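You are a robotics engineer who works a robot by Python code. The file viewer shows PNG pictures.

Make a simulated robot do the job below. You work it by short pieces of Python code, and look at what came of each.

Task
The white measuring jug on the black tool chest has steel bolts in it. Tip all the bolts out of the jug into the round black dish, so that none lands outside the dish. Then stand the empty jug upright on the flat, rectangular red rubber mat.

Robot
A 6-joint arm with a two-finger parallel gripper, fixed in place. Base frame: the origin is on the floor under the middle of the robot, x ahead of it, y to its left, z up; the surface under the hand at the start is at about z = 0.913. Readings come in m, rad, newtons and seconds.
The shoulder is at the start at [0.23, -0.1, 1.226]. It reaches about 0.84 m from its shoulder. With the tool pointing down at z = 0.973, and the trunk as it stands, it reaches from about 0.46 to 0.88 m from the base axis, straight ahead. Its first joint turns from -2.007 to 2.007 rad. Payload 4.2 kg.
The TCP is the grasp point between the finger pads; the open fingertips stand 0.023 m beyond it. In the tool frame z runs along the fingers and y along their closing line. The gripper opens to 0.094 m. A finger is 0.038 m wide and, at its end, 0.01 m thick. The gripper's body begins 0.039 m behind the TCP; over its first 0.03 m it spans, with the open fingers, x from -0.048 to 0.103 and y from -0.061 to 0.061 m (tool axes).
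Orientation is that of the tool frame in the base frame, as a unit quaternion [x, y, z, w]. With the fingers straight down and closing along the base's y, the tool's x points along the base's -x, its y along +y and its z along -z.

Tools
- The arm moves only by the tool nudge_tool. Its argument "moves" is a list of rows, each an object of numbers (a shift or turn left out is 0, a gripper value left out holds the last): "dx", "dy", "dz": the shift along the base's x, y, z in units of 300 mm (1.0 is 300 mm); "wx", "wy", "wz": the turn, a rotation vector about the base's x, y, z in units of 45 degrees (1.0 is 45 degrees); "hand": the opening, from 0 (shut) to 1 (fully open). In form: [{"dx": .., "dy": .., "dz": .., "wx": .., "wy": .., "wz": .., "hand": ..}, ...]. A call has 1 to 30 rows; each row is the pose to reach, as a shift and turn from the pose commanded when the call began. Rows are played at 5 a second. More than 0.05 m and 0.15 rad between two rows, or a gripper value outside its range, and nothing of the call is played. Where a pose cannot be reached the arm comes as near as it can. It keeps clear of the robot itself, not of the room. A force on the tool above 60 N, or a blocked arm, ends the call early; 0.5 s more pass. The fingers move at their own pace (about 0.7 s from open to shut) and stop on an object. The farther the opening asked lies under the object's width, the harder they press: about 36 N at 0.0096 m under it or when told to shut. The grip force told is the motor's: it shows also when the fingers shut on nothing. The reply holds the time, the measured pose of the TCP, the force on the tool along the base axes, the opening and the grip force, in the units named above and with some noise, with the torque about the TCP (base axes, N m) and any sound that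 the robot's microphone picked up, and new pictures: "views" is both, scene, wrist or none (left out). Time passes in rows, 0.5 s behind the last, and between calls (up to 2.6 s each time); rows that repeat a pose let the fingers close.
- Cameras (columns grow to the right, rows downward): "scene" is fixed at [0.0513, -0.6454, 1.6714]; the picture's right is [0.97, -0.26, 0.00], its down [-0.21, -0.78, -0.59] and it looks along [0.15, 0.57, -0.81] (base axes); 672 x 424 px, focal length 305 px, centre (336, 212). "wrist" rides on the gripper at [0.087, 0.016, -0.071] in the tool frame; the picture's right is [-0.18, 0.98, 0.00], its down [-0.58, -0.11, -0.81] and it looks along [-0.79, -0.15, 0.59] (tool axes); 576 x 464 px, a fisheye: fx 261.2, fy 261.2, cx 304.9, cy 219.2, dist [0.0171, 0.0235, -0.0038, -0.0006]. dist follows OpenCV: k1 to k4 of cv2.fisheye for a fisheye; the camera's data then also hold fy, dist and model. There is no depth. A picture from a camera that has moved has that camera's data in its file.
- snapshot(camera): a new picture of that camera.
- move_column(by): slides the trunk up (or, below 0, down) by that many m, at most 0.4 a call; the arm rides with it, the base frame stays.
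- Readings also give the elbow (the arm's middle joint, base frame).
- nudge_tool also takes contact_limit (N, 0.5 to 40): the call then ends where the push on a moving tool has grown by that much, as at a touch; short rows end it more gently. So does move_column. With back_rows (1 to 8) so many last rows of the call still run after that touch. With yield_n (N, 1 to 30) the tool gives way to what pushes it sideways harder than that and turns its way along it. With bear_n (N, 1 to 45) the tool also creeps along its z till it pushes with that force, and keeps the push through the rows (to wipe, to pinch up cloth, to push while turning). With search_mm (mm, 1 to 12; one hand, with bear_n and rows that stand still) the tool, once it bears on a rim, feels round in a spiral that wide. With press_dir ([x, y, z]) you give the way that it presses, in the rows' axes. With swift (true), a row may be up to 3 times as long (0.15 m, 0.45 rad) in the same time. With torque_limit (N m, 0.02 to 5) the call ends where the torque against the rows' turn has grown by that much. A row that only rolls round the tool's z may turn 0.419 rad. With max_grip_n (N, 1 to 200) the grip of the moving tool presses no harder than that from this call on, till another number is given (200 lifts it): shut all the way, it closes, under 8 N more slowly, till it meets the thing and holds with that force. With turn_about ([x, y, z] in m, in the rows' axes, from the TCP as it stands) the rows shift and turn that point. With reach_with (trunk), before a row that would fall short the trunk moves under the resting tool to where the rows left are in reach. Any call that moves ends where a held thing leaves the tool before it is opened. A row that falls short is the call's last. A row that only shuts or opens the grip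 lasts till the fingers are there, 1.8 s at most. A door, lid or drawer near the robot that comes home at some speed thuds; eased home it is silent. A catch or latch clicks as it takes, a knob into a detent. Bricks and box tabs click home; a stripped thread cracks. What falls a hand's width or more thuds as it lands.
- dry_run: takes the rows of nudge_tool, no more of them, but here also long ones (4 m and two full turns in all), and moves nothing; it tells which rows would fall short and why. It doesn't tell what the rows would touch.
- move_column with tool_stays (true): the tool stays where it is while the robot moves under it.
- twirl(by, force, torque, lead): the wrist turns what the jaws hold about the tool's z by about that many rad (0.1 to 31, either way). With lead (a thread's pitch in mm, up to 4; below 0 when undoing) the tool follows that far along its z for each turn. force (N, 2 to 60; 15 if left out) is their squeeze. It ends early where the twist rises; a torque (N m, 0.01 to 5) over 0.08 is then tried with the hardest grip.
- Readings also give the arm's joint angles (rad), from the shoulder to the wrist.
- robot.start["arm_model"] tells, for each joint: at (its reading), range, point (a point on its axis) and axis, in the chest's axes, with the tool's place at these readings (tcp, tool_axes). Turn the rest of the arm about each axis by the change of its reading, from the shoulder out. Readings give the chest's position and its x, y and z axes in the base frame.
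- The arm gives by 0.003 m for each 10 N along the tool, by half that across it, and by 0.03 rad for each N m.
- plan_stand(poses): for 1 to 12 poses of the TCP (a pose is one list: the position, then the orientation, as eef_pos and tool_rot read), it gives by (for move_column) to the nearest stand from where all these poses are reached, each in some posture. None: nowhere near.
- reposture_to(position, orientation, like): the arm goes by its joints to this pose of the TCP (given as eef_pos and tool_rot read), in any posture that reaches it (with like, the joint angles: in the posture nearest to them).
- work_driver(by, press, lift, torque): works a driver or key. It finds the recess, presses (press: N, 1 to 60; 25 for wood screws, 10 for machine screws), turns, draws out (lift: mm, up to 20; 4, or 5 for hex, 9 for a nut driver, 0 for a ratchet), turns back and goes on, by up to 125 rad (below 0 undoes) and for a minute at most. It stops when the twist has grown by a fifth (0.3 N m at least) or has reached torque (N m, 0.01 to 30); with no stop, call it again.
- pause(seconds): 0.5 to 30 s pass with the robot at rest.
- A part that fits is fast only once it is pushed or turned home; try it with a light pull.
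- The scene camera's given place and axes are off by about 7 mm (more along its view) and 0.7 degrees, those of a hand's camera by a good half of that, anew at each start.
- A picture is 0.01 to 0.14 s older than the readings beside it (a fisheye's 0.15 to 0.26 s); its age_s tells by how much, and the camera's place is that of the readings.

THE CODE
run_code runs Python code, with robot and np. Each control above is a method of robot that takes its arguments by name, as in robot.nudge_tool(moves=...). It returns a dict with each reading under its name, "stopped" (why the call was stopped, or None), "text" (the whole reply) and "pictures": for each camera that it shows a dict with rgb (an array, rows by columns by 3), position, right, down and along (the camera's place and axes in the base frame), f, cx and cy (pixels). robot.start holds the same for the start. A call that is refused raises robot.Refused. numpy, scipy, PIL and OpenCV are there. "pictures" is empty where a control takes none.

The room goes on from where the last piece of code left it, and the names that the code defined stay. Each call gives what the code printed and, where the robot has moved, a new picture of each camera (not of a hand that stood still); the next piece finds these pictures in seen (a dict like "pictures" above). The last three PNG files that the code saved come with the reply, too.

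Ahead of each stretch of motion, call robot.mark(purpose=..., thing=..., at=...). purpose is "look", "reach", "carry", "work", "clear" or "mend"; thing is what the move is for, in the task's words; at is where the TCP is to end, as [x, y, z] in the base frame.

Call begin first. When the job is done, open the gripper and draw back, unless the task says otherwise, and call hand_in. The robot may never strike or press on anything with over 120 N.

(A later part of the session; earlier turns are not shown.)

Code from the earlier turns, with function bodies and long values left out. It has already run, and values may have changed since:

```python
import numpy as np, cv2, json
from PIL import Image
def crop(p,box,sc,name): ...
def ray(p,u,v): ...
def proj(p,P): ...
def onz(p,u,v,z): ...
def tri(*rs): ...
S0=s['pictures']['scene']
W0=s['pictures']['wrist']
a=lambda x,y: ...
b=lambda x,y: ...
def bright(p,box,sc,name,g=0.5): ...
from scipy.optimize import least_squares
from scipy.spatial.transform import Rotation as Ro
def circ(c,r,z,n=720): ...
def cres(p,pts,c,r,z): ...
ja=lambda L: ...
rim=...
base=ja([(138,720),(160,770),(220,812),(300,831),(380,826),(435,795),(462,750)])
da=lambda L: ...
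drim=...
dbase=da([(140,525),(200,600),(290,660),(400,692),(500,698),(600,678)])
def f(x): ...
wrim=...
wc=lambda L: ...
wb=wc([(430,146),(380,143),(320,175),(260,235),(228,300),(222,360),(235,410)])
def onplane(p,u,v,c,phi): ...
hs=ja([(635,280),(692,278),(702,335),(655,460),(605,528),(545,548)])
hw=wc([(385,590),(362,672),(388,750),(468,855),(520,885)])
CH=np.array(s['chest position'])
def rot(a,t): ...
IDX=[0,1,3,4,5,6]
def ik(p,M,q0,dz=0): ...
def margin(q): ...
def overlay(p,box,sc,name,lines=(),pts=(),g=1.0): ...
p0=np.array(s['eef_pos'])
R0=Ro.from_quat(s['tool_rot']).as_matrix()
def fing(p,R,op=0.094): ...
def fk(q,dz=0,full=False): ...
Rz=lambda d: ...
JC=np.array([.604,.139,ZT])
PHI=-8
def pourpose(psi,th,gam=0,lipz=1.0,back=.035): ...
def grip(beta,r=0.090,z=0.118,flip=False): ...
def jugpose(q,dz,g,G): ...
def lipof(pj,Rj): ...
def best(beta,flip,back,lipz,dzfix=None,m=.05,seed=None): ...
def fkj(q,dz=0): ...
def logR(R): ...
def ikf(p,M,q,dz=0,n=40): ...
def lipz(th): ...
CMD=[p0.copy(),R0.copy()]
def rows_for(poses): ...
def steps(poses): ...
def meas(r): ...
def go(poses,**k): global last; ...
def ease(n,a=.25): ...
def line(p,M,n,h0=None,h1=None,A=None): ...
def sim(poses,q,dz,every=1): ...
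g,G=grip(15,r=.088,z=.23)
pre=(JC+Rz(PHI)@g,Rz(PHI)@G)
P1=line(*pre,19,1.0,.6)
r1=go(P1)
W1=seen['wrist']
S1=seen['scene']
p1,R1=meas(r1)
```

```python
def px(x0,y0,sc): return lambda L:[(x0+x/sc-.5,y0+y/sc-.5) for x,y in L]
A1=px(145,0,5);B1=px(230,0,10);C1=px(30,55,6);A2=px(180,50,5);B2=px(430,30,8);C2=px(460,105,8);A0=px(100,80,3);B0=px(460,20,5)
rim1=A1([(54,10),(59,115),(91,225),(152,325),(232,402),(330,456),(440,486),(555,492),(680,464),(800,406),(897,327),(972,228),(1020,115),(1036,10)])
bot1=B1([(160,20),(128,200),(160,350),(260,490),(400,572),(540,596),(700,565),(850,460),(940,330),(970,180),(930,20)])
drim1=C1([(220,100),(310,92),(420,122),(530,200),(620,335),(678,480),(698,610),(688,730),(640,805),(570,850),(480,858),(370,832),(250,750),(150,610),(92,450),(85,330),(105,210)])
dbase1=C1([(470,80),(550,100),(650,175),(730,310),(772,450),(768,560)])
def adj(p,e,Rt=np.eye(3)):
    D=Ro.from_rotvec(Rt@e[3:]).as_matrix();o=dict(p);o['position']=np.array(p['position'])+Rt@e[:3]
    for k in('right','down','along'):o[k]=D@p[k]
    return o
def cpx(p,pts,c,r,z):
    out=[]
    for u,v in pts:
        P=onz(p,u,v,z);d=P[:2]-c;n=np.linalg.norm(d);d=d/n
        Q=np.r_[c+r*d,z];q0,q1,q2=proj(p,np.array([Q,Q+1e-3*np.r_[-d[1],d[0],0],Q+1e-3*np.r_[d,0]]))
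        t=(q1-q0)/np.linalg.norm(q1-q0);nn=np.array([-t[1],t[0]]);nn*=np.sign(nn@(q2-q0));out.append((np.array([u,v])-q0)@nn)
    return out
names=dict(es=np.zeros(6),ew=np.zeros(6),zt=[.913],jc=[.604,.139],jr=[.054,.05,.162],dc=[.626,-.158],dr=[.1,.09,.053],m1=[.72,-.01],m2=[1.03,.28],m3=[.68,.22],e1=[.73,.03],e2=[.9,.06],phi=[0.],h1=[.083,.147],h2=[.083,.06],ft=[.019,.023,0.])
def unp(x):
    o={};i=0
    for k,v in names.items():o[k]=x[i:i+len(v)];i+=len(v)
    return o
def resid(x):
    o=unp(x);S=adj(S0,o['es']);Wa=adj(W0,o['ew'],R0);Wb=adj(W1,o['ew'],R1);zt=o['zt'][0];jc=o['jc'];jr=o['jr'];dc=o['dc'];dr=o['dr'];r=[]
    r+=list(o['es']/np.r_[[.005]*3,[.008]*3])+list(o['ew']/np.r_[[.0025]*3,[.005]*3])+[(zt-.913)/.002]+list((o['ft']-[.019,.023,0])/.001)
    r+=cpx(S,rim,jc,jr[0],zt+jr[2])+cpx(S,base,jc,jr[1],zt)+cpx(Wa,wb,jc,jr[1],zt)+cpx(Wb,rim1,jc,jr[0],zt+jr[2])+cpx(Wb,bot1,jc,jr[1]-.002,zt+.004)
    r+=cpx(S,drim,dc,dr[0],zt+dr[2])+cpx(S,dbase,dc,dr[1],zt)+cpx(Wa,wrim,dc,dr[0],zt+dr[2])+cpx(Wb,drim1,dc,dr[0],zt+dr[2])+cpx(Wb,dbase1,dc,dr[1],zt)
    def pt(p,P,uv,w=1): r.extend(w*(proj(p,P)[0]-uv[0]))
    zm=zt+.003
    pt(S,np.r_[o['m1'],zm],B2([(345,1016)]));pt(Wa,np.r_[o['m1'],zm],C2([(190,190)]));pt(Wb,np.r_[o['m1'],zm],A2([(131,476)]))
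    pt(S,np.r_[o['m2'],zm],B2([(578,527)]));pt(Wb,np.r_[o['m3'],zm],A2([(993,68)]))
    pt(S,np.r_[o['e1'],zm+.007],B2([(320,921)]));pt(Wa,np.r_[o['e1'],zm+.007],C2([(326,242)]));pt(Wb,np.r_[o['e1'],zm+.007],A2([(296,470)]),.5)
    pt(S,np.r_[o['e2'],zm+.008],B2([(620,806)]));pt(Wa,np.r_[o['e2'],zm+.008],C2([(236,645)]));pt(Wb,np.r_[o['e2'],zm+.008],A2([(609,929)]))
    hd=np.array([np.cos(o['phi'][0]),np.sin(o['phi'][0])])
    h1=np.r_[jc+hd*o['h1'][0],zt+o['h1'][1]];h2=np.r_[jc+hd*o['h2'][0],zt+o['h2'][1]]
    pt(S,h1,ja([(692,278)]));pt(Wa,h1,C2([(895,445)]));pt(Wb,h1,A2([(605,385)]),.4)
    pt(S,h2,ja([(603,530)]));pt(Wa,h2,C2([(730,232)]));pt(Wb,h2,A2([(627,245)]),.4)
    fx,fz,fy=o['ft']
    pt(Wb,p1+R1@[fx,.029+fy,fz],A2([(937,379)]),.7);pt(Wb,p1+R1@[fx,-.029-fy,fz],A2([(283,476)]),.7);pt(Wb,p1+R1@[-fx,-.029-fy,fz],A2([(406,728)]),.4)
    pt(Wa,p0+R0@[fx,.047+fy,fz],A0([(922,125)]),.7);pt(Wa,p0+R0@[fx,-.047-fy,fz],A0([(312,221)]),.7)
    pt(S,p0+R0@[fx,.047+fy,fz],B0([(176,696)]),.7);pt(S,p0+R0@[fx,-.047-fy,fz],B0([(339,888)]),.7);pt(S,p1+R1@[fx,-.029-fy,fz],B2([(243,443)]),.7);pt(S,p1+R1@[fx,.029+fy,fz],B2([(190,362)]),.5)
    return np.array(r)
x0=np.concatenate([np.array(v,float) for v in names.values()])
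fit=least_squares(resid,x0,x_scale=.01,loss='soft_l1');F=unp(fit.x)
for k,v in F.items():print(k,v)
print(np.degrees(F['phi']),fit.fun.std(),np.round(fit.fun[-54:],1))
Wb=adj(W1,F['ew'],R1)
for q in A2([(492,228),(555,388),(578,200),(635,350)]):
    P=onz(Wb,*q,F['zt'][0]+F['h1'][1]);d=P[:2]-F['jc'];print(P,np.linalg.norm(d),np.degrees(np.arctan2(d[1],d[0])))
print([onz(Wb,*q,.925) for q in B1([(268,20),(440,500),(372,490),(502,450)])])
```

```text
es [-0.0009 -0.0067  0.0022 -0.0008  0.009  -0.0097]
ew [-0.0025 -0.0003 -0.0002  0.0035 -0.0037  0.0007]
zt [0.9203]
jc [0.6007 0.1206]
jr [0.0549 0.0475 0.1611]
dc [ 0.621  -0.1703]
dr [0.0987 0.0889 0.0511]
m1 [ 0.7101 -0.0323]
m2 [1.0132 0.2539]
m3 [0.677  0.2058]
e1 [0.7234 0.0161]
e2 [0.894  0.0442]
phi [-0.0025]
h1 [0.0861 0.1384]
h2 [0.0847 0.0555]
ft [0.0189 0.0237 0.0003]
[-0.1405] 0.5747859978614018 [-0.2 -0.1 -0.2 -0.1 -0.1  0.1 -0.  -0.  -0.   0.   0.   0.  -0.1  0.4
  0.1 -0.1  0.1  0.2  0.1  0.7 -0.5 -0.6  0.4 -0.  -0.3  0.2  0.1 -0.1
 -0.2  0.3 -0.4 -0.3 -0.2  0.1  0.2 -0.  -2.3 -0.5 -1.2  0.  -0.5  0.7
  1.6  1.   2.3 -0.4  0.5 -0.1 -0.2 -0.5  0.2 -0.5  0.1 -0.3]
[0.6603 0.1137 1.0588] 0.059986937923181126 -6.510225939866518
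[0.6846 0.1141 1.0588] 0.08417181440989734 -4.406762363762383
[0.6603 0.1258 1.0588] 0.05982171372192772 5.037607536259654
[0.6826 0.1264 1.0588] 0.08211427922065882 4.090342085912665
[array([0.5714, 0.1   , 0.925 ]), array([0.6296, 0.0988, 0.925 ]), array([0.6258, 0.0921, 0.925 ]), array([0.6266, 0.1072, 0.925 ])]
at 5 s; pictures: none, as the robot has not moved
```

```python
Sa=adj(S0,F['es']);Wa=adj(W0,F['ew'],R0)
ZT=float(F['zt'][0]);JC=np.r_[F['jc'],ZT];DC=F['dc'].copy();PHI=0.;H=.161;RR=.055
print(np.round([onplane(Sa,*q,JC[:2],0) for q in hs],3).tolist())
print(np.round([onplane(Wa,*q,JC[:2],0) for q in hw[::-1]],3).tolist())
cov=np.linalg.inv(fit.jac.T@fit.jac)*fit.fun.var();print({k:np.round(v,4) for k,v in unp(np.sqrt(np.diag(cov))).items()})
# rectified view of handle plane
rr,zz=np.meshgrid(np.linspace(.0,.16,640),np.linspace(.22,.02,800))
Pp=np.c_[JC[0]+rr.ravel(),np.full(rr.size,JC[1]),ZT+zz.ravel()]
ims=[]
for cam in(Sa,Wa):
    uv=proj(cam,Pp).astype('float32');im=cv2.remap(np.asarray(cam['rgb']).astype('uint8'),uv[:,0].reshape(rr.shape),uv[:,1].reshape(rr.shape),cv2.INTER_CUBIC)
    g,G=grip(23,.091,.116)
    for poly,c in(([(-.019,-.023),(-.019,.023),(.019,.023),(.019,-.023)],(255,0,0)),([(-.048,-.039),(.03,-.039),(.03,-.07),(-.048,-.07)],(0,0,255))):
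        L=np.array([g+G@[x,0,z] for x,z in poly]);cv2.polylines(im,[np.c_[L[:,0]*4000,(.22-L[:,2])*4000].astype('int32')],True,c,1)
    cv2.line(im,(int(.0475*4000),880),(int(.055*4000),int((.22-.161)*4000)),(0,255,0),1)
    ims.append(im)
Image.fromarray(np.hstack(ims)).save('a.png')
q1=np.array(r1['joint angles'])
for be in(20,22,23,24,26):
    g,G=grip(be,.091,.116);q,e,sg=ikf(JC+g,G,q1,0);print(be,np.round(q,2),round(e,4),round(sg,3))
```

```text
[[0.068, 0.142], [0.087, 0.139], [0.097, 0.119], [0.097, 0.076], [0.087, 0.054], [0.069, 0.051]]
[[0.088, 0.136], [0.096, 0.117], [0.095, 0.077], [0.084, 0.056], [0.06, 0.05]]
{'es': array([0.002 , 0.002 , 0.0022, 0.0024, 0.0028, 0.0023]), 'ew': array([0.0009, 0.0005, 0.001 , 0.0012, 0.002 , 0.001 ]), 'zt': array([0.0012]), 'jc': array([0.0008, 0.0005]), 'jr': array([0.0004, 0.0002, 0.0009]), 'dc': array([0.0009, 0.0007]), 'dr': array([0.0002, 0.0005, 0.0008]), 'm1': array([0.0011, 0.001 ]), 'm2': array([0.0038, 0.0042]), 'm3': array([0.001 , 0.0009]), 'e1': array([0.0013, 0.0013]), 'e2': array([0.0014, 0.0011]), 'phi': array([0.009]), 'h1': array([0.001 , 0.0014]), 'h2': array([0.0012, 0.0016]), 'ft': array([0.0005, 0.0007, 0.0004])}
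20 [-0.35  1.09  0.    1.19 -0.33  1.19  0.63] 0.0 -0.056
22 [-0.34  1.12  0.    1.15 -0.39  1.23  0.68] 0.0 -0.047
23 [-0.33  1.13  0.    1.13 -0.43  1.26  0.72] 0.0 -0.042
24 [-0.32  1.15  0.    1.1  -0.48  1.28  0.75] 0.0 -0.037
26 [-0.31  1.18  0.    1.04 -0.6   1.33  0.86] 0.0 -0.024
at 5 s; pictures: a.png
```

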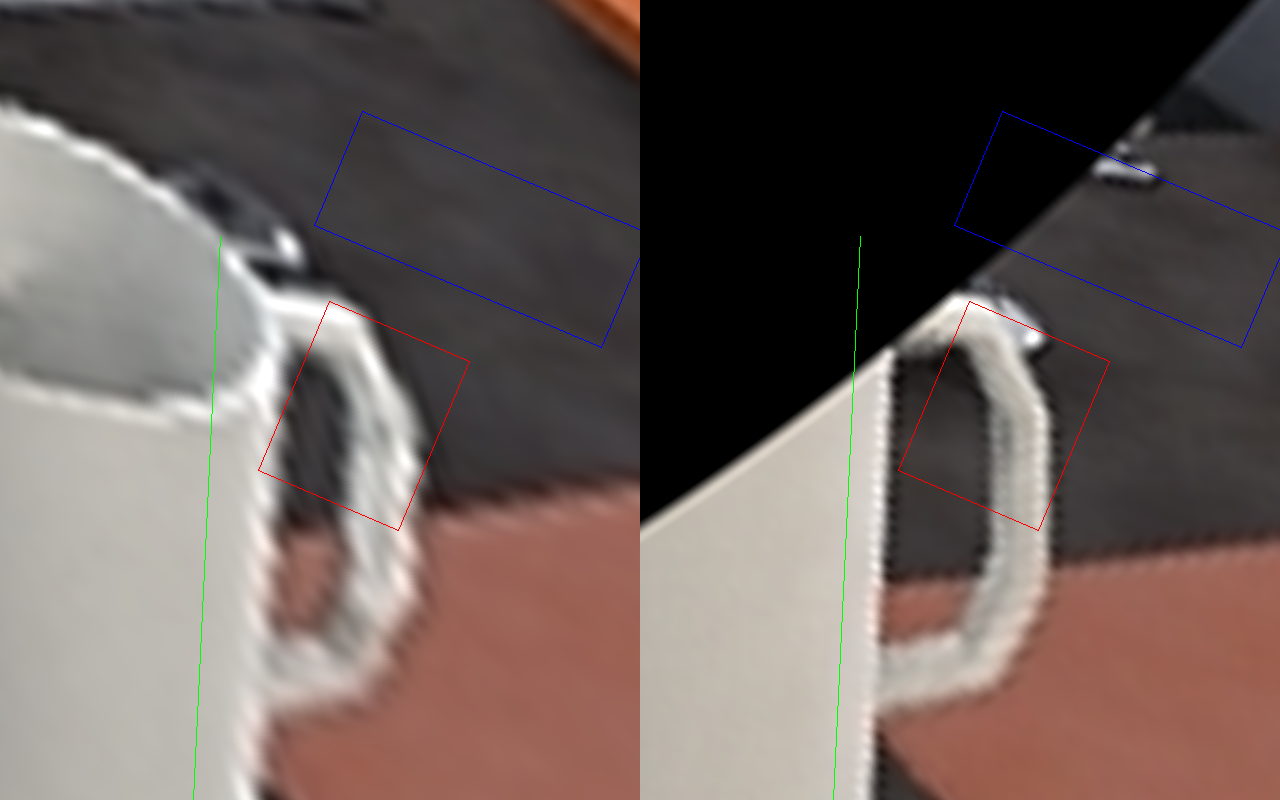

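```python
g,G=grip(23,.0855,.121)
P2=line(JC+g,G,9,.6,.42);print(steps(P2))
robot.mark(purpose="reach",thing="white measuring jug",at=(JC+g).tolist())
r2=go(P2)
```

```text
(np.float64(0.015043877141535282), np.float64(0.029121815687667967))
time_s: 7.3
eef_pos: [0.6882, 0.1217, 1.0406]
tool_rot: [-0.002, 0.98, -0.001, -0.198]
force: [0.5, 0.5, 0.2]
ft_torque: [-0.01, 0.0, 0.0]
opening: 0.0395
finger_force: 0.1
joint angles: [-0.332, 1.115, 0.0, 1.131, -0.436, 1.264, 0.721]
elbow: [0.544, 0.0078, 1.3479]
joints allow a turn about the tool's z of: [2.269, -3.665]
trunk travel left (down, up): [-0.821, 0.169]
chest position: [0.2092, -0.001, 1.2343]
chest axes: [[0.9999, 0.0, 0.0172], [0.0, 1.0, 0.0001], [-0.0172, -0.0001, 0.9999]]
err [ 0.002   0.0011 -0.0007] [-0.0012 -0.0027  0.0043]
at 7 s; pictures: scene, wrist
```

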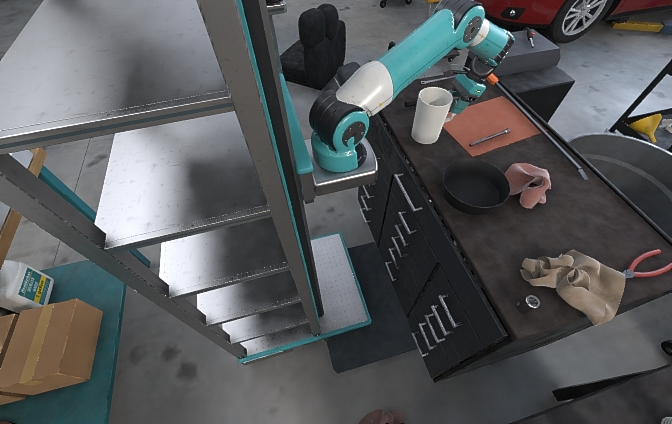

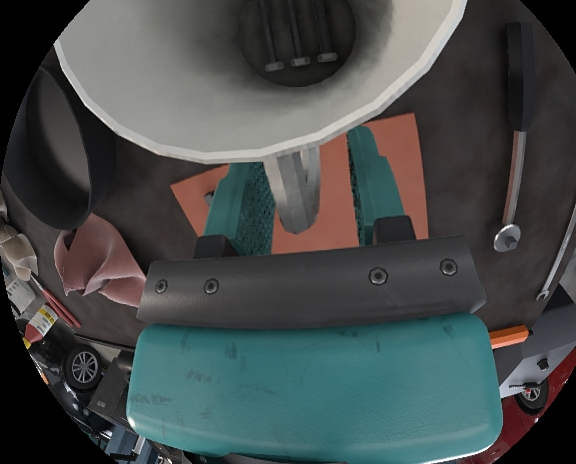

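```python
W2=seen['wrist'];p2,R2=meas(r2);Wc=adj(W2,F['ew'],R2)
HP=[(.054,.141),(.086,.138),(.0955,.118),(.0955,.077),(.085,.055),(.05,.051)]
def juglines(pj,Rj):
    L=[(circ([0,0],RR,H,60)@Rj.T+pj,'lime'),(circ([0,0],.0455,.004,60)@Rj.T+pj,'lime')]
    for y in(-.006,.006):L.append((np.array([[r,y,z] for r,z in HP])@Rj.T+pj,'blue'))
    return L
overlay(Wc,(170,0,430,260),4,'a.png',juglines(JC,np.eye(3))+fing(p2,R2,.0395))
bright(W2,(230,0,365,95),8,'b.png',.5)
```

```text
at 7 s; pictures: a.png, b.png
```

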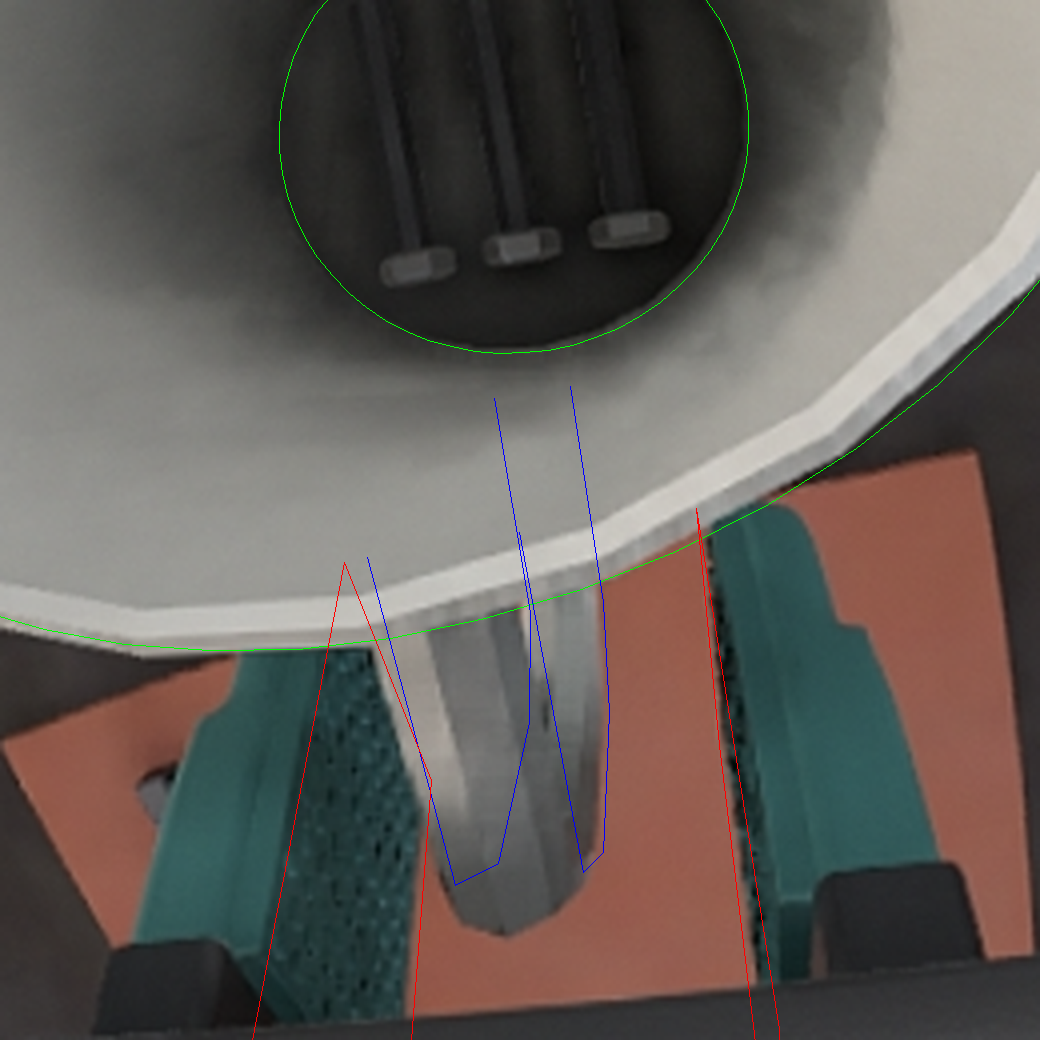

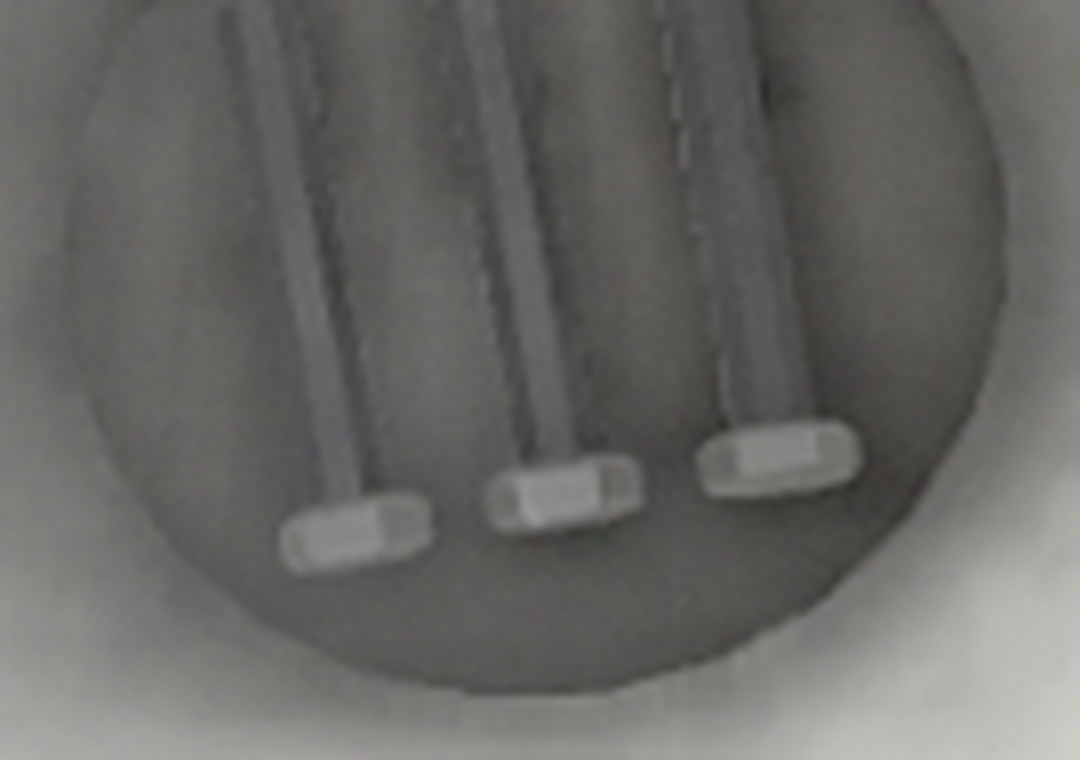

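```python
pc=CMD[0]+[-.0015,-.0013,0]
r3=go([(pc,CMD[1],.2),(pc,CMD[1],0.),(pc,CMD[1],0.)])
crop(S1,(490,150,570,220),10,'a.png');crop(W2,(40,195,160,320),7,'b.png');crop(W1,(95,170,205,270),8,'c.png')
```

```text
time_s: 8.2
eef_pos: [0.6867, 0.1201, 1.041]
tool_rot: [-0.003, 0.981, -0.001, -0.196]
force: [-0.1, 0.4, 0.4]
mean force: [0.0, -0.45, 0.01]
ft_torque: [0.04, -0.02, 0.01]
opening: 0.0112
finger_force: 35.8
joint angles: [-0.333, 1.107, 0.0, 1.148, -0.421, 1.253, 0.705]
elbow: [0.5428, 0.0081, 1.3502]
joints allow a turn about the tool's z of: [2.269, -3.665]
trunk travel left (down, up): [-0.821, 0.169]
chest position: [0.2092, -0.001, 1.2343]
chest axes: [[0.9999, 0.0, 0.0172], [0.0, 1.0, 0.0], [-0.0172, 0.0, 0.9999]]
err [ 0.002   0.0008 -0.0003] [-0.0008 -0.007   0.0063]
at 8 s; pictures: scene, wrist, a.png, b.png, c.png
```

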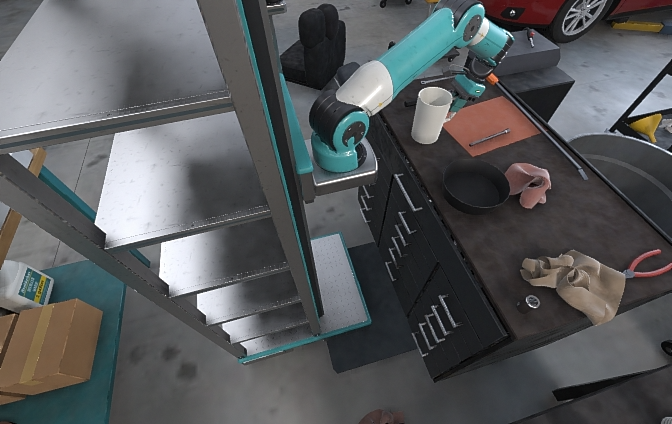

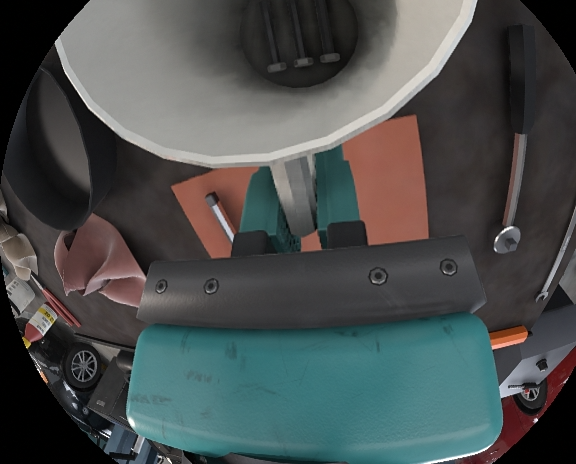

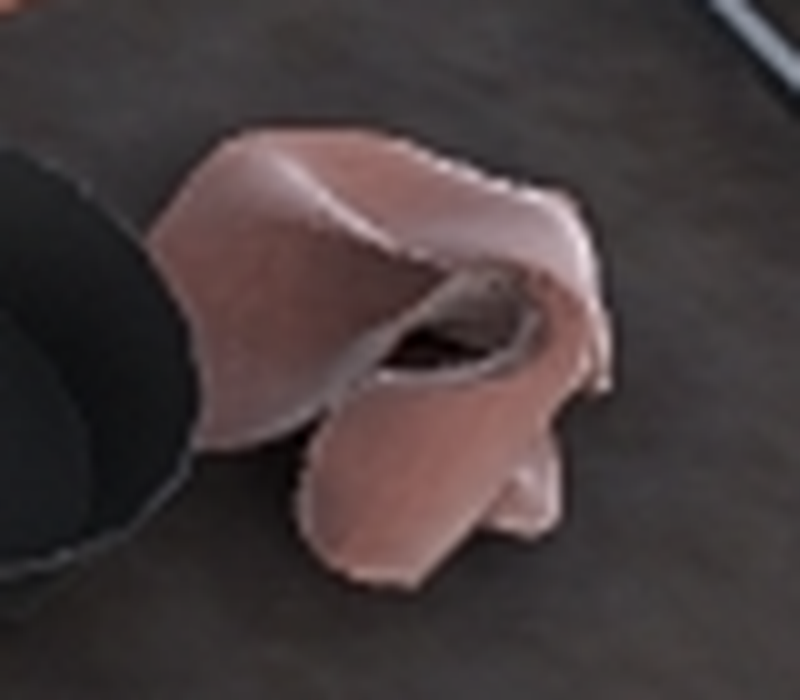

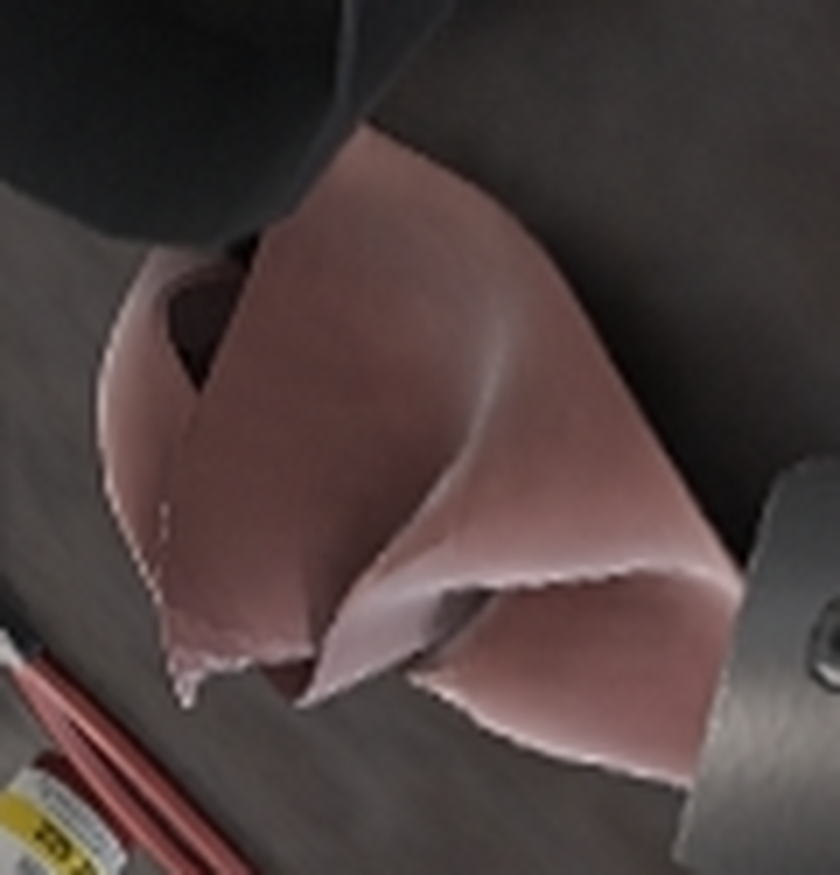

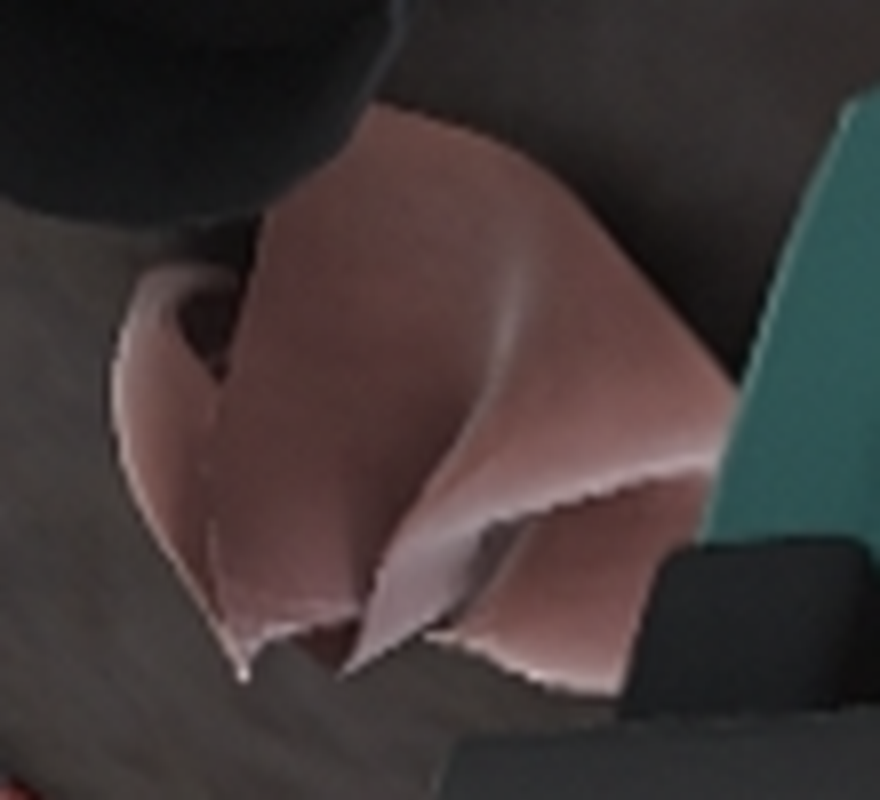

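```python
W3=seen['wrist'];p3,R3=meas(r3);q3=np.array(r3['joint angles'])
b2=px(40,195,7);c1=px(95,170,8);a1=px(490,150,10)
for u,v in(((187,705),(244,680)),((298,707),(342,675)),((410,677),(428,635)),((500,345),(512,305))):
    P,e=tri(ray(Wc,*b2([u])[0]),ray(Wb,*c1([v])[0]));print(P,np.round(e,4),(proj(Sa,P)[0]+.5-[490,150])*10)
print(tri(ray(Wc,*b2([(298,707)])[0]),ray(Sa,*a1([(575,215)])[0])))
print(tri(ray(Wc,*b2([(187,705)])[0]),ray(Sa,*a1([(570,295)])[0])))
print(tri(ray(Wc,*b2([(500,345)])[0]),ray(Sa,*a1([(270,160)])[0])))
g=np.array([.0857,0,p3[2]-ZT]);G=grip(22.6)[1];print(g)
def lipz(th): return np.interp(th,[0,90,105,120,135,145],[.995,.99,.982,.982,.998,1.015])+max(0,H*np.cos(np.radians(th)))
for dz in(-.3,-.35,-.4):
  for psi in(152,158,188,192,197):
        q=[.7,0,0,2.4,-1.3,-.7,-.85] if psi>172 else [-.45,0,0,2.4,1.3,-.7,.85]
        pj,Rj=pourpose(psi,110,0,lipz(110),.05);qm,e,sg=ikf(pj+Rj@g,Rj@G,q,dz)
        o=[]
        for rng in(range(110,170,2),range(110,0,-2)):
            q=qm
            for th in rng:
                pj,Rj=pourpose(psi,th,0,lipz(th),.05);qn,e,sg=ikf(pj+Rj@g,Rj@G,q,dz)
                if e>1e-3 or margin(qn)<.05 or abs(sg)<.03:break
                q=qn;tl=th
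            o+= [tl,np.round(q[IDX],2)]
        print(dz,psi,*o)
PC=np.array([.765,.13,ZT+.003])
for dz in(-.15,-.25,-.35,-.4):
  for phi in(-70,-100,-130,-160,110,140):
    o=[]
    for lift in(0,.06):
        q,e,sg=ikf(PC+[0,0,lift]+Rz(phi)@g,Rz(phi)@G,[-.3,.3,0,1.2,0,1.1,np.radians(20-phi)*.9],dz);o+=[np.round(q[IDX],2),round(e,3),round(sg,3)]
    print(dz,phi,*o)
```

```text
[ 0.8017 -0.2333  1.0016] [0.0002 0.0002] [561.3928 275.8458]
[ 0.821 -0.233  0.982] [0.0001 0.0001] [579.7565 306.2237]
[ 0.8363 -0.2337  0.9555] [0.0013 0.0013] [576.1394 355.0341]
[ 0.7788 -0.1827  0.9186] [0.0019 0.0019] [257.0889 351.9738]
(array([ 0.8164, -0.2138,  0.9959]), [np.float64(0.00758517871348245), np.float64(0.007585178713482453)])
(array([ 0.8032, -0.2385,  0.9991]), [np.float64(0.0008804253592900657), np.float64(0.0008804253592899785)])
(array([ 0.7704, -0.1432,  0.9584]), [np.float64(0.015919712130941965), np.float64(0.01591971213094234)])
[0.0857 0.     0.1207]
-0.3 152 130 [-0.37  0.01  2.46  1.35 -0.73  0.93] 60 [ 0.16  0.42  0.98  0.44  1.09 -0.12]
-0.3 158 128 [-0.25 -0.09  2.46  1.01 -0.82  0.68] 58 [ 0.16  0.45  0.91  0.33  1.17 -0.12]
-0.3 188 130 [ 0.72  0.02  2.46 -1.35 -0.73 -0.93] 60 [ 0.2   0.42  0.98 -0.44  1.1   0.12]
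-0.3 192 128 [ 0.74  0.03  2.41 -1.36 -0.63 -0.88] 60 [ 0.2   0.43  0.97 -0.54  1.1   0.15]
-0.3 197 126 [ 0.76  0.06  2.35 -1.39 -0.53 -0.85] 62 [ 0.21  0.39  1.03 -0.61  1.02  0.13]
-0.35 152 136 [-0.4  -0.08  2.4   1.34 -0.74  0.8 ] 68 [ 0.12  0.33  1.01  0.49  1.01 -0.16]
-0.35 158 136 [-0.31 -0.16  2.43  1.09 -0.85  0.66] 66 [ 0.14  0.36  0.94  0.36  1.08 -0.14]
-0.35 188 136 [ 0.76 -0.08  2.4  -1.35 -0.74 -0.8 ] 68 [ 0.23  0.33  1.   -0.49  1.01  0.16]
-0.35 192 134 [ 0.78 -0.05  2.35 -1.38 -0.65 -0.77] 68 [ 0.24  0.35  0.98 -0.61  1.01  0.2 ]
-0.35 197 130 [ 0.79 -0.03  2.27 -1.37 -0.52 -0.69] 70 [ 0.26  0.32  1.04 -0.69  0.93  0.18]
-0.4 152 144 [-0.44 -0.15  2.34  1.39 -0.79  0.72] 74 [ 0.09  0.3   0.94  0.58  0.98 -0.23]
-0.4 158 122 [-0.11 -0.26  2.12  0.54 -0.4   0.15] 72 [ 0.11  0.33  0.88  0.43  1.07 -0.2 ]
-0.4 188 144 [ 0.8  -0.14  2.33 -1.39 -0.79 -0.72] 74 [ 0.27  0.3   0.93 -0.59  0.99  0.24]
-0.4 192 140 [ 0.81 -0.13  2.27 -1.37 -0.68 -0.63] 76 [ 0.29  0.27  1.   -0.66  0.9   0.22]
-0.4 197 136 [ 0.83 -0.09  2.19 -1.39 -0.56 -0.57] 76 [ 0.31  0.3   0.96 -0.81  0.9   0.29]
-0.15 -70 [ 0.02  1.13  0.63 -1.42  1.22  2.59] 0.015 -0.004 [ 0.03  0.91  0.91 -1.16  1.24  2.31] 0.045 0.009
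-0.15 -100 [-0.04  0.66  1.53 -0.57  0.77  2.23] 0.0 -0.081 [-0.03  0.6   1.43 -0.68  0.9   2.36] 0.0 -0.065
-0.15 -130 [-0.18  0.46  1.87 -0.29  0.46  2.63] 0.0 -0.107 [-0.18  0.37  1.8  -0.32  0.63  2.68] 0.0 -0.101
-0.15 -160 [-0.44  0.4   1.97  0.04  0.36  3.  ] 0.042 -0.11 [-0.44  0.3   1.9   0.04  0.53  3.  ] 0.041 -0.109
-0.15 110 [-0.81  1.01  0.89  1.01  1.24 -2.06] 0.042 0.007 [-0.83  0.89  0.94  1.    1.3  -2.05] 0.067 0.007
-0.15 140 [-0.79  0.72  1.41  0.65  0.86 -2.18] 0.0 -0.069 [-0.81  0.68  1.3   0.8   0.98 -2.35] 0.0 -0.05
-0.25 -70 [ 0.03  0.78  1.02 -1.    1.28  2.16] 0.065 0.003 [ 0.05  0.68  1.02 -0.99  1.34  2.15] 0.095 0.006
-0.25 -100 [-0.02  0.58  1.33 -0.8   0.99  2.49] 0.0 -0.049 [ 0.02  0.65  1.   -1.24  1.14  2.95] 0.0 -0.013
-0.25 -130 [-0.17  0.33  1.72 -0.36  0.74  2.73] 0.0 -0.094 [-0.16  0.29  1.58 -0.44  0.91  2.82] 0.0 -0.074
-0.25 -160 [-0.44  0.25  1.83  0.05  0.65  3.  ] 0.04 -0.107 [-0.44  0.2   1.7   0.05  0.83  3.  ] 0.038 -0.088
-0.25 110 [-0.84  0.81  0.96  1.    1.33 -2.05] 0.081 0.008 [-0.84  0.71  0.96  1.    1.36 -2.07] 0.099 0.01
-0.25 140 [-0.82  0.68  1.15  0.99  1.07 -2.55] 0.0 -0.031 [-0.85  0.8   0.73  1.47  1.18 -3.  ] 0.023 -0.007
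-0.35 -70 [ 0.04  0.61  0.97 -1.    1.42  2.17] 0.112 -0.009 [ 0.03  0.56  0.9  -1.    1.46  2.2 ] 0.129 -0.001
-0.35 -100 [ 0.03  0.6   1.   -1.18  1.19  2.77] 0.041 0.003 [ 0.08  0.57  0.91 -1.41  1.3   3.  ] 0.082 -0.007
-0.35 -130 [-0.14  0.28  1.46 -0.54  1.02  2.92] 0.0 -0.057 [-0.1   0.34  1.17 -0.88  1.2   3.  ] 0.051 -0.023
-0.35 -160 [-0.45  0.19  1.59  0.06  0.96  3.  ] 0.035 -0.072 [-0.45  0.19  1.39  0.1   1.15  3.  ] 0.029 -0.046
-0.35 110 [-0.82  0.63  0.93  1.    1.44 -2.07] 0.115 -0.005 [-0.73  0.5   1.01  0.5   1.42 -1.69] 0.124 0.001
-0.35 140 [-0.87  0.6   1.04  1.18  1.22 -2.75] 0.049 0.001 [-0.82  0.48  1.04  1.    1.15 -2.68] 0.081 0.0
-0.4 -70 [ 0.04  0.56  0.92 -1.    1.46  2.19] 0.127 -0.002 [-0.18  0.85  0.16  0.36  2.01  1.12] 0.092 0.026
-0.4 -100 [ 0.08  0.57  0.92 -1.4   1.29  3.  ] 0.075 -0.008 [ 0.06  0.4   1.05 -1.    1.35  2.71] 0.104 0.005
-0.4 -130 [-0.11  0.32  1.24 -0.79  1.17  3.  ] 0.033 -0.03 [-0.04  0.43  0.89 -1.34  1.33  3.  ] 0.109 -0.001
-0.4 -160 [-0.45  0.19  1.43  0.09  1.12  3.  ] 0.031 -0.051 [-0.47  0.22  1.18  0.19  1.33  3.  ] 0.013 -0.022
-0.4 110 [-0.8   0.59  0.88  1.    1.47 -2.1 ] 0.126 -0.001 [-0.71  0.48  0.91  0.5   1.53 -1.71] 0.144 -0.002
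-0.4 140 [-0.9   0.63  0.84  1.46  1.31 -3.  ] 0.08 -0.003 [-0.86  0.43  1.03  1.    1.36 -2.59] 0.112 0.006
at 8 s; pictures: none, as the robot has not moved
```

```python
PSI=188;BACK=.047
def lipz(th): return np.interp(th,[0,75,90,105,120,135,145],[1.005,1.005,.995,.984,.982,.997,1.014])+max(0,H*np.cos(np.radians(th)))
def tool_at(th,back=None,dzl=0):
    pj,Rj=pourpose(PSI,th,0,lipz(th)+dzl,back or BACK);return pj+Rj@g,Rj@G
JP=np.vstack([circ([0,0],.0475+(RR-.0475)*z/H,z,37) for z in np.linspace(0,H,17)])
DR=circ(DC,.099,ZT+.051,200)
RAG=np.array([[.802,-.236,1.002],[.816,-.214,.996],[.80,-.19,.985],[.79,-.16,.97],[.83,-.15,.96],[.77,-.14,.96],[.74,-.2,.96],[.76,-.25,.98]])
from scipy.spatial.distance import cdist
def clear(P):
    Rj=P[1]@G.T;pj=P[0]-Rj@g;X=JP@Rj.T+pj;cam=P[0]+P[1]@[.099,.018,-.08]
    return np.round([X[:,2].min()-ZT,cdist(X,DR).min(),cdist(X,RAG).min(),cdist([cam],DR).min()-.026,np.degrees(np.arccos(Rj[2,2].clip(-1,1)))],3)
def bez(Ps,t):
    Ps=[np.array(x,float) for x in Ps]
    while len(Ps)>1:Ps=[a_*(1-t)+b_*t for a_,b_ in zip(Ps,Ps[1:])]
    return Ps[0]
sm=lambda t:(lambda x:x*x*(3-2*x))(np.clip(t,0,1))
pe,Me=tool_at(75);w=Ro.from_matrix(Me@CMD[1].T).as_rotvec()
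P3=[]
for t in ease(20,.3):
    k=np.clip((t-.08)/.92,0,1)**1.4
    P3.append((bez([CMD[0],CMD[0]+[-.01,0,.12],pe+[-.04,.13,.02],pe],t),Ro.from_rotvec(w*k).as_matrix()@CMD[1]))
print(steps(P3))
for P in P3:print(clear(P))
q=sim(P3,q3,0,2)
for dz in np.linspace(0,-.35,8):
    q,e,sg=ikf(pe,Me,q,dz);print(round(dz,2),np.round(q[IDX],2),round(e,4),round(sg,3))
for th in range(75,140,5):
    P=tool_at(th);q,e,sg=ikf(*P,q,-.35);print(th,np.round(q[IDX],2),round(e,4),round(sg,3),clear(P),np.round(fkj(q,-.35)[3][3:5].ravel(),2))
print(robot.dry_run(moves=rows_for(P3))['text'])
```

```text
(np.float64(0.028023052495704224), np.float64(0.1265894100411305))
[0.003 0.142 0.262 0.252 0.4  ]
[0.009 0.142 0.262 0.256 0.4  ]
[0.019 0.141 0.262 0.263 0.4  ]
[0.032 0.14  0.261 0.27  0.159]
[0.044 0.135 0.255 0.277 1.601]
[0.055 0.126 0.244 0.281 4.702]
[0.063 0.114 0.229 0.282 8.868]
[ 0.069  0.1    0.211  0.279 13.666]
[ 0.072  0.086  0.19   0.273 18.99 ]
[ 0.074  0.072  0.167  0.263 24.771]
[ 0.075  0.06   0.142  0.251 30.96 ]
[ 0.075  0.052  0.117  0.236 37.52 ]
[ 0.076  0.049  0.092  0.22  44.421]
[ 0.078  0.051  0.07   0.203 51.639]
[ 0.081  0.056  0.054  0.188 58.516]
[ 0.084  0.059  0.049  0.177 64.318]
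[ 0.087  0.062  0.047  0.17  68.935]
[ 0.09   0.062  0.047  0.166 72.287]
[ 0.091  0.062  0.045  0.164 74.319]
[ 0.092  0.063  0.044  0.163 75.   ]
0 [0.685 0.119 1.043] [-0.33  1.09  1.18 -0.41  1.24  0.7 ] e0.0001 m0.77 s-0.047
2 [0.683 0.118 1.06 ] [-0.33  1.06  1.19 -0.43  1.26  0.72] e0.0000 m0.75 s-0.044
4 [0.683 0.11  1.089] [-0.33  0.98  1.25 -0.39  1.25  0.67] e0.0000 m0.75 s-0.048
6 [0.685 0.088 1.123] [-0.32  0.83  1.39 -0.21  1.15  0.48] e0.0000 m0.85 s-0.070
8 [0.691 0.053 1.149] [-0.29  0.69  1.54 -0.07  0.98  0.31] e0.0000 m1.00 s-0.095
10 [0.7   0.009 1.167] [-0.22  0.57  1.69 -0.    0.75  0.16] e0.0000 m0.87 s-0.107
12 [ 0.712 -0.042  1.176] [-0.11  0.48  1.84 -0.01  0.46  0.04] e0.0000 m0.73 s-0.109
14 [ 0.725 -0.095  1.178] [ 0.03  0.44  1.96 -0.09  0.14 -0.09] e0.0000 m0.61 s-0.109
16 [ 0.736 -0.132  1.175] [ 0.15  0.45  2.02 -0.2  -0.1  -0.22] e0.0000 m0.55 s-0.104
18 [ 0.741 -0.151  1.172] [ 0.22  0.48  2.03 -0.28 -0.22 -0.29] e0.0000 m0.53 s-0.096
19 [ 0.742 -0.153  1.172] [ 0.23  0.48  2.04 -0.29 -0.23 -0.3 ] e0.0000 m0.53 s-0.095
0.0 [ 0.23  0.48  2.04 -0.29 -0.23 -0.3 ] 0.0 -0.095
-0.05 [ 0.22  0.38  1.99 -0.28 -0.09 -0.26] 0.0 -0.102
-0.1 [ 0.22  0.3   1.93 -0.28  0.05 -0.22] 0.0 -0.107
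-0.15 [ 0.23  0.23  1.84 -0.29  0.19 -0.18] 0.0 -0.105
-0.2 [ 0.23  0.19  1.73 -0.3   0.34 -0.13] 0.0 -0.1
-0.25 [ 0.23  0.17  1.59 -0.33  0.49 -0.08] 0.0 -0.09
-0.3 [ 0.24  0.17  1.43 -0.37  0.65 -0.01] 0.0 -0.076
-0.35 [ 0.25  0.21  1.21 -0.45  0.81  0.08] 0.0 -0.058
75 [ 0.25  0.21  1.21 -0.45  0.81  0.08] 0.0 -0.058 [ 0.092  0.063  0.044  0.163 75.   ] [ 0.55 -0.19  1.28  0.63 -0.17  1.29]
80 [ 0.27  0.13  1.39 -0.42  0.63  0.02] 0.0001 -0.072 [ 0.089  0.051  0.04   0.143 80.   ] [ 0.53 -0.18  1.27  0.61 -0.17  1.27]
85 [ 0.29  0.06  1.55 -0.42  0.46 -0.02] 0.0 -0.082 [ 0.085  0.039  0.035  0.121 85.   ] [ 0.51 -0.19  1.25  0.59 -0.18  1.25]
90 [ 0.32  0.01  1.7  -0.44  0.29 -0.06] 0.0 -0.088 [ 0.075  0.026  0.03   0.098 90.   ] [ 0.49 -0.19  1.23  0.57 -0.18  1.22]
95 [ 0.35 -0.04  1.8  -0.47  0.16 -0.09] 0.0 -0.088 [ 0.071  0.027  0.036  0.087 95.   ] [ 0.47 -0.19  1.22  0.55 -0.18  1.21]
100 [ 0.39 -0.08  1.89 -0.51  0.03 -0.12] 0.0 -0.086 [  0.067   0.028   0.042   0.075 100.   ] [ 0.46 -0.19  1.21  0.53 -0.18  1.19]
105 [ 0.43 -0.12  1.98 -0.57 -0.1  -0.16] 0.0 -0.081 [  0.064   0.028   0.049   0.063 105.   ] [ 0.44 -0.2   1.19  0.51 -0.19  1.18]
110 [ 0.48 -0.14  2.06 -0.64 -0.22 -0.2 ] 0.0 -0.075 [  0.063   0.031   0.058   0.053 110.   ] [ 0.42 -0.2   1.18  0.5  -0.19  1.16]
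115 [ 0.53 -0.16  2.14 -0.72 -0.34 -0.27] 0.0 -0.068 [  0.062   0.034   0.061   0.044 115.   ] [ 0.41 -0.21  1.17  0.48 -0.19  1.14]
120 [ 0.59 -0.16  2.22 -0.83 -0.46 -0.35] 0.0 -0.061 [  0.062   0.037   0.064   0.034 120.   ] [ 0.4  -0.21  1.15  0.47 -0.19  1.13]
125 [ 0.65 -0.16  2.28 -0.96 -0.56 -0.45] 0.0 -0.055 [  0.067   0.044   0.071   0.03  125.   ] [ 0.39 -0.22  1.14  0.46 -0.19  1.11]
130 [ 0.71 -0.14  2.34 -1.12 -0.65 -0.59] 0.0001 -0.049 [  0.072   0.051   0.077   0.026 130.   ] [ 0.38 -0.23  1.12  0.45 -0.2   1.1 ]
135 [ 0.76 -0.09  2.4  -1.33 -0.72 -0.78] 0.0 -0.044 [  0.077   0.056   0.082   0.022 135.   ] [ 0.38 -0.24  1.1   0.44 -0.2   1.08]
every row is in reach
at 8 s; pictures: scene, wrist
```

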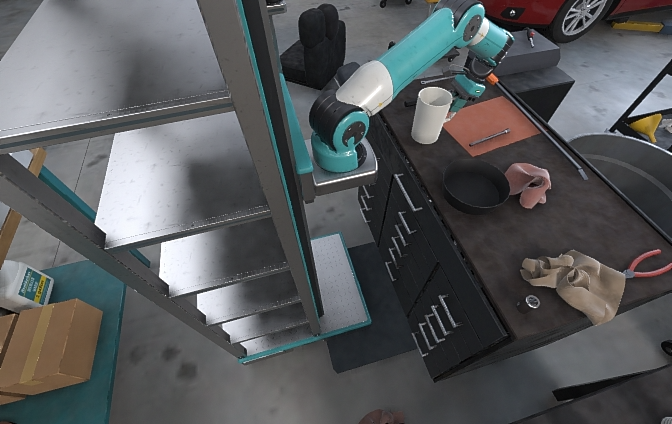

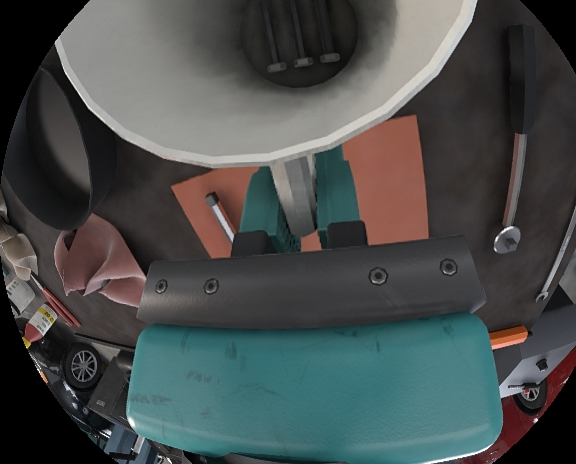

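```python
P3=[]
for t in ease(23,.3):
    k=np.clip((t-.08)/.92,0,1)**1.4
    P3.append((bez([CMD[0],CMD[0]+[-.01,0,.12],pe+[-.04,.13,.02],pe],t),Ro.from_rotvec(w*k).as_matrix()@CMD[1]))
robot.mark(purpose="carry",thing="white measuring jug",at=pe.tolist())
r4=go(P3)
```

```text
time_s: 13.2
eef_pos: [0.7435, -0.1529, 1.1721]
tool_rot: [-0.06, 0.896, 0.029, 0.439]
force: [0.3, -0.2, -2.2]
ft_torque: [-0.04, 0.07, -0.01]
opening: 0.0112
finger_force: 35.8
joint angles: [0.229, 0.541, 0.0, 2.053, -0.293, -0.298, -0.321]
elbow: [0.436, -0.1471, 1.5079]
joints allow a turn about the tool's z of: [3.316, -2.618]
trunk travel left (down, up): [-0.821, 0.169]
chest position: [0.2091, -0.0011, 1.2343]
chest axes: [[0.9999, 0.0, 0.0172], [0.0, 1.0, 0.0001], [-0.0172, -0.0001, 0.9999]]
err [ 0.0013  0.0004 -0.    ] [-0.0012  0.0033 -0.0062]
at 13 s; pictures: scene, wrist
```

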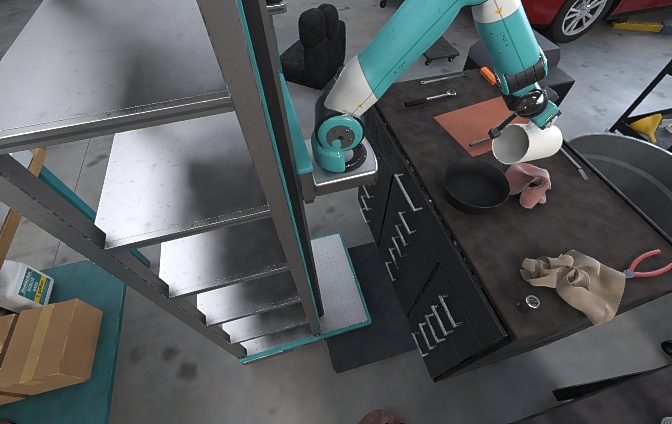

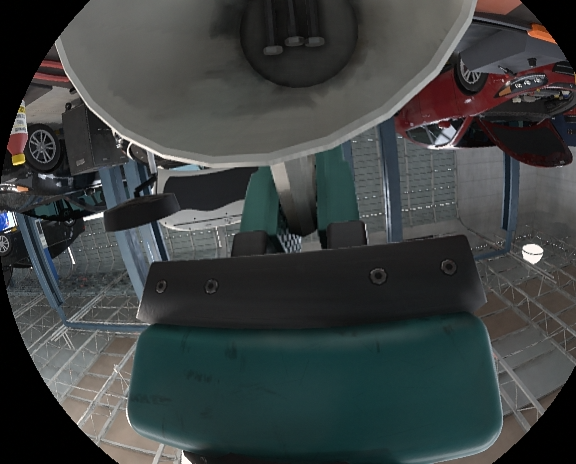

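```python
robot.mark(purpose="work",thing="white measuring jug",at=tool_at(120)[0].tolist())
r5=robot.move_column(by=-.35,tool_stays=True);print(r5['text'])
p5,R5=meas(r5);print(p5-CMD[0],logR(R5@CMD[1].T))
```

```text
time_s: 18.9
eef_pos: [0.744, -0.1531, 1.1721]
tool_rot: [-0.065, 0.894, 0.029, 0.442]
force: [0.3, -0.6, -1.2]
ft_torque: [0.0, 0.09, 0.04]
opening: 0.0112
finger_force: 35.6
joint angles: [0.251, 0.185, 0.0, 1.342, -0.407, 0.712, 0.019]
elbow: [0.3273, -0.1248, 1.2151]
trunk travel left (down, up): [-0.471, 0.519]
chest position: [0.2156, 0.0001, 0.8846]
chest axes: [[0.9998, 0.0, 0.0173], [0.0, 1.0, 0.0001], [-0.0173, -0.0001, 0.9998]]
[ 0.0018  0.0002 -0.    ] [-0.0051 -0.0041  0.0028]
at 19 s; pictures: scene, wrist
```

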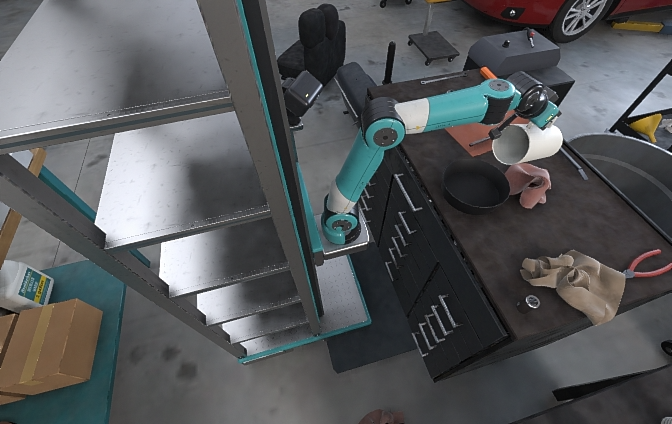

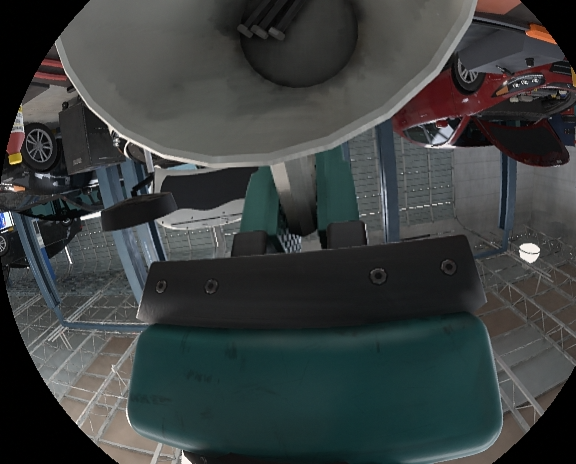

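```python
S5=adj(seen['scene'],F['es']);q5=np.array(r5['joint angles'])
CH0=CH.copy();CH=np.array(r5['chest position'])+[0,0,.35]
print(fkj(q5,-.35)[0]-p5)
Rj=R5@G.T;pj=p5-Rj@g
overlay(S5,(430,90,590,230),6,'a.png',juglines(pj,Rj)+[(DR,'red')],[([lipof(pj,Rj)[0]],'yellow')],g=.7)
print(lipof(pj,Rj),DC)
PP=[tool_at(th) for th in range(80,140,5)]
print(robot.dry_run(moves=rows_for(PP))['text'])
q=q5
for th,P in zip(range(80,140,5),PP):
    q,e,sg=ikf(*P,q,-.35);print(th,np.round(q[IDX],2),fkj(q,-.35)[3][2])
crop(S5,(250,40,420,270),4,'b.png')
for y in(-.06,-.03,0,.03):
    o,d=ray(S5,318,85);print(o+d*(y-o[1])/d[1])
```

```text
[ 0.0043 -0.0002 -0.0284]
(array([ 0.6699, -0.1641,  1.0464]), array([-0.9901, -0.1404,  0.    ])) [ 0.621  -0.1703]
every row is in reach
80 [ 0.28  0.11  1.41 -0.43  0.63  0.02] [ 0.3087 -0.1204  1.2198]
85 [ 0.3   0.04  1.57 -0.43  0.46 -0.02] [ 0.2864 -0.1152  1.224 ]
90 [ 0.33 -0.01  1.72 -0.45  0.29 -0.07] [ 0.2677 -0.1104  1.2263]
95 [ 0.37 -0.06  1.81 -0.48  0.16 -0.09] [ 0.252  -0.1055  1.2275]
100 [ 0.41 -0.1   1.91 -0.53  0.03 -0.12] [ 0.2386 -0.1004  1.2279]
105 [ 0.45 -0.13  2.   -0.59 -0.1  -0.16] [ 0.228  -0.0954  1.2277]
110 [ 0.5  -0.16  2.08 -0.66 -0.22 -0.21] [ 0.2202 -0.0905  1.2273]
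115 [ 0.56 -0.17  2.16 -0.74 -0.34 -0.27] [ 0.2159 -0.0866  1.227 ]
120 [ 0.61 -0.18  2.23 -0.86 -0.45 -0.36] [ 0.2159 -0.0849  1.2269]
125 [ 0.68 -0.17  2.29 -0.99 -0.55 -0.46] [ 0.2183 -0.0848  1.227 ]
130 [ 0.74 -0.15  2.35 -1.15 -0.63 -0.6 ] [ 0.2255 -0.0894  1.2275]
135 [ 0.79 -0.1   2.42 -1.36 -0.7  -0.79] [ 0.2383 -0.1011  1.2279]
[ 0.1732 -0.06    1.3022]
[ 0.1794 -0.03    1.2834]
[0.1857 0.     1.2646]
[0.1919 0.03   1.2458]
at 19 s; pictures: scene, wrist, a.png, b.png
```

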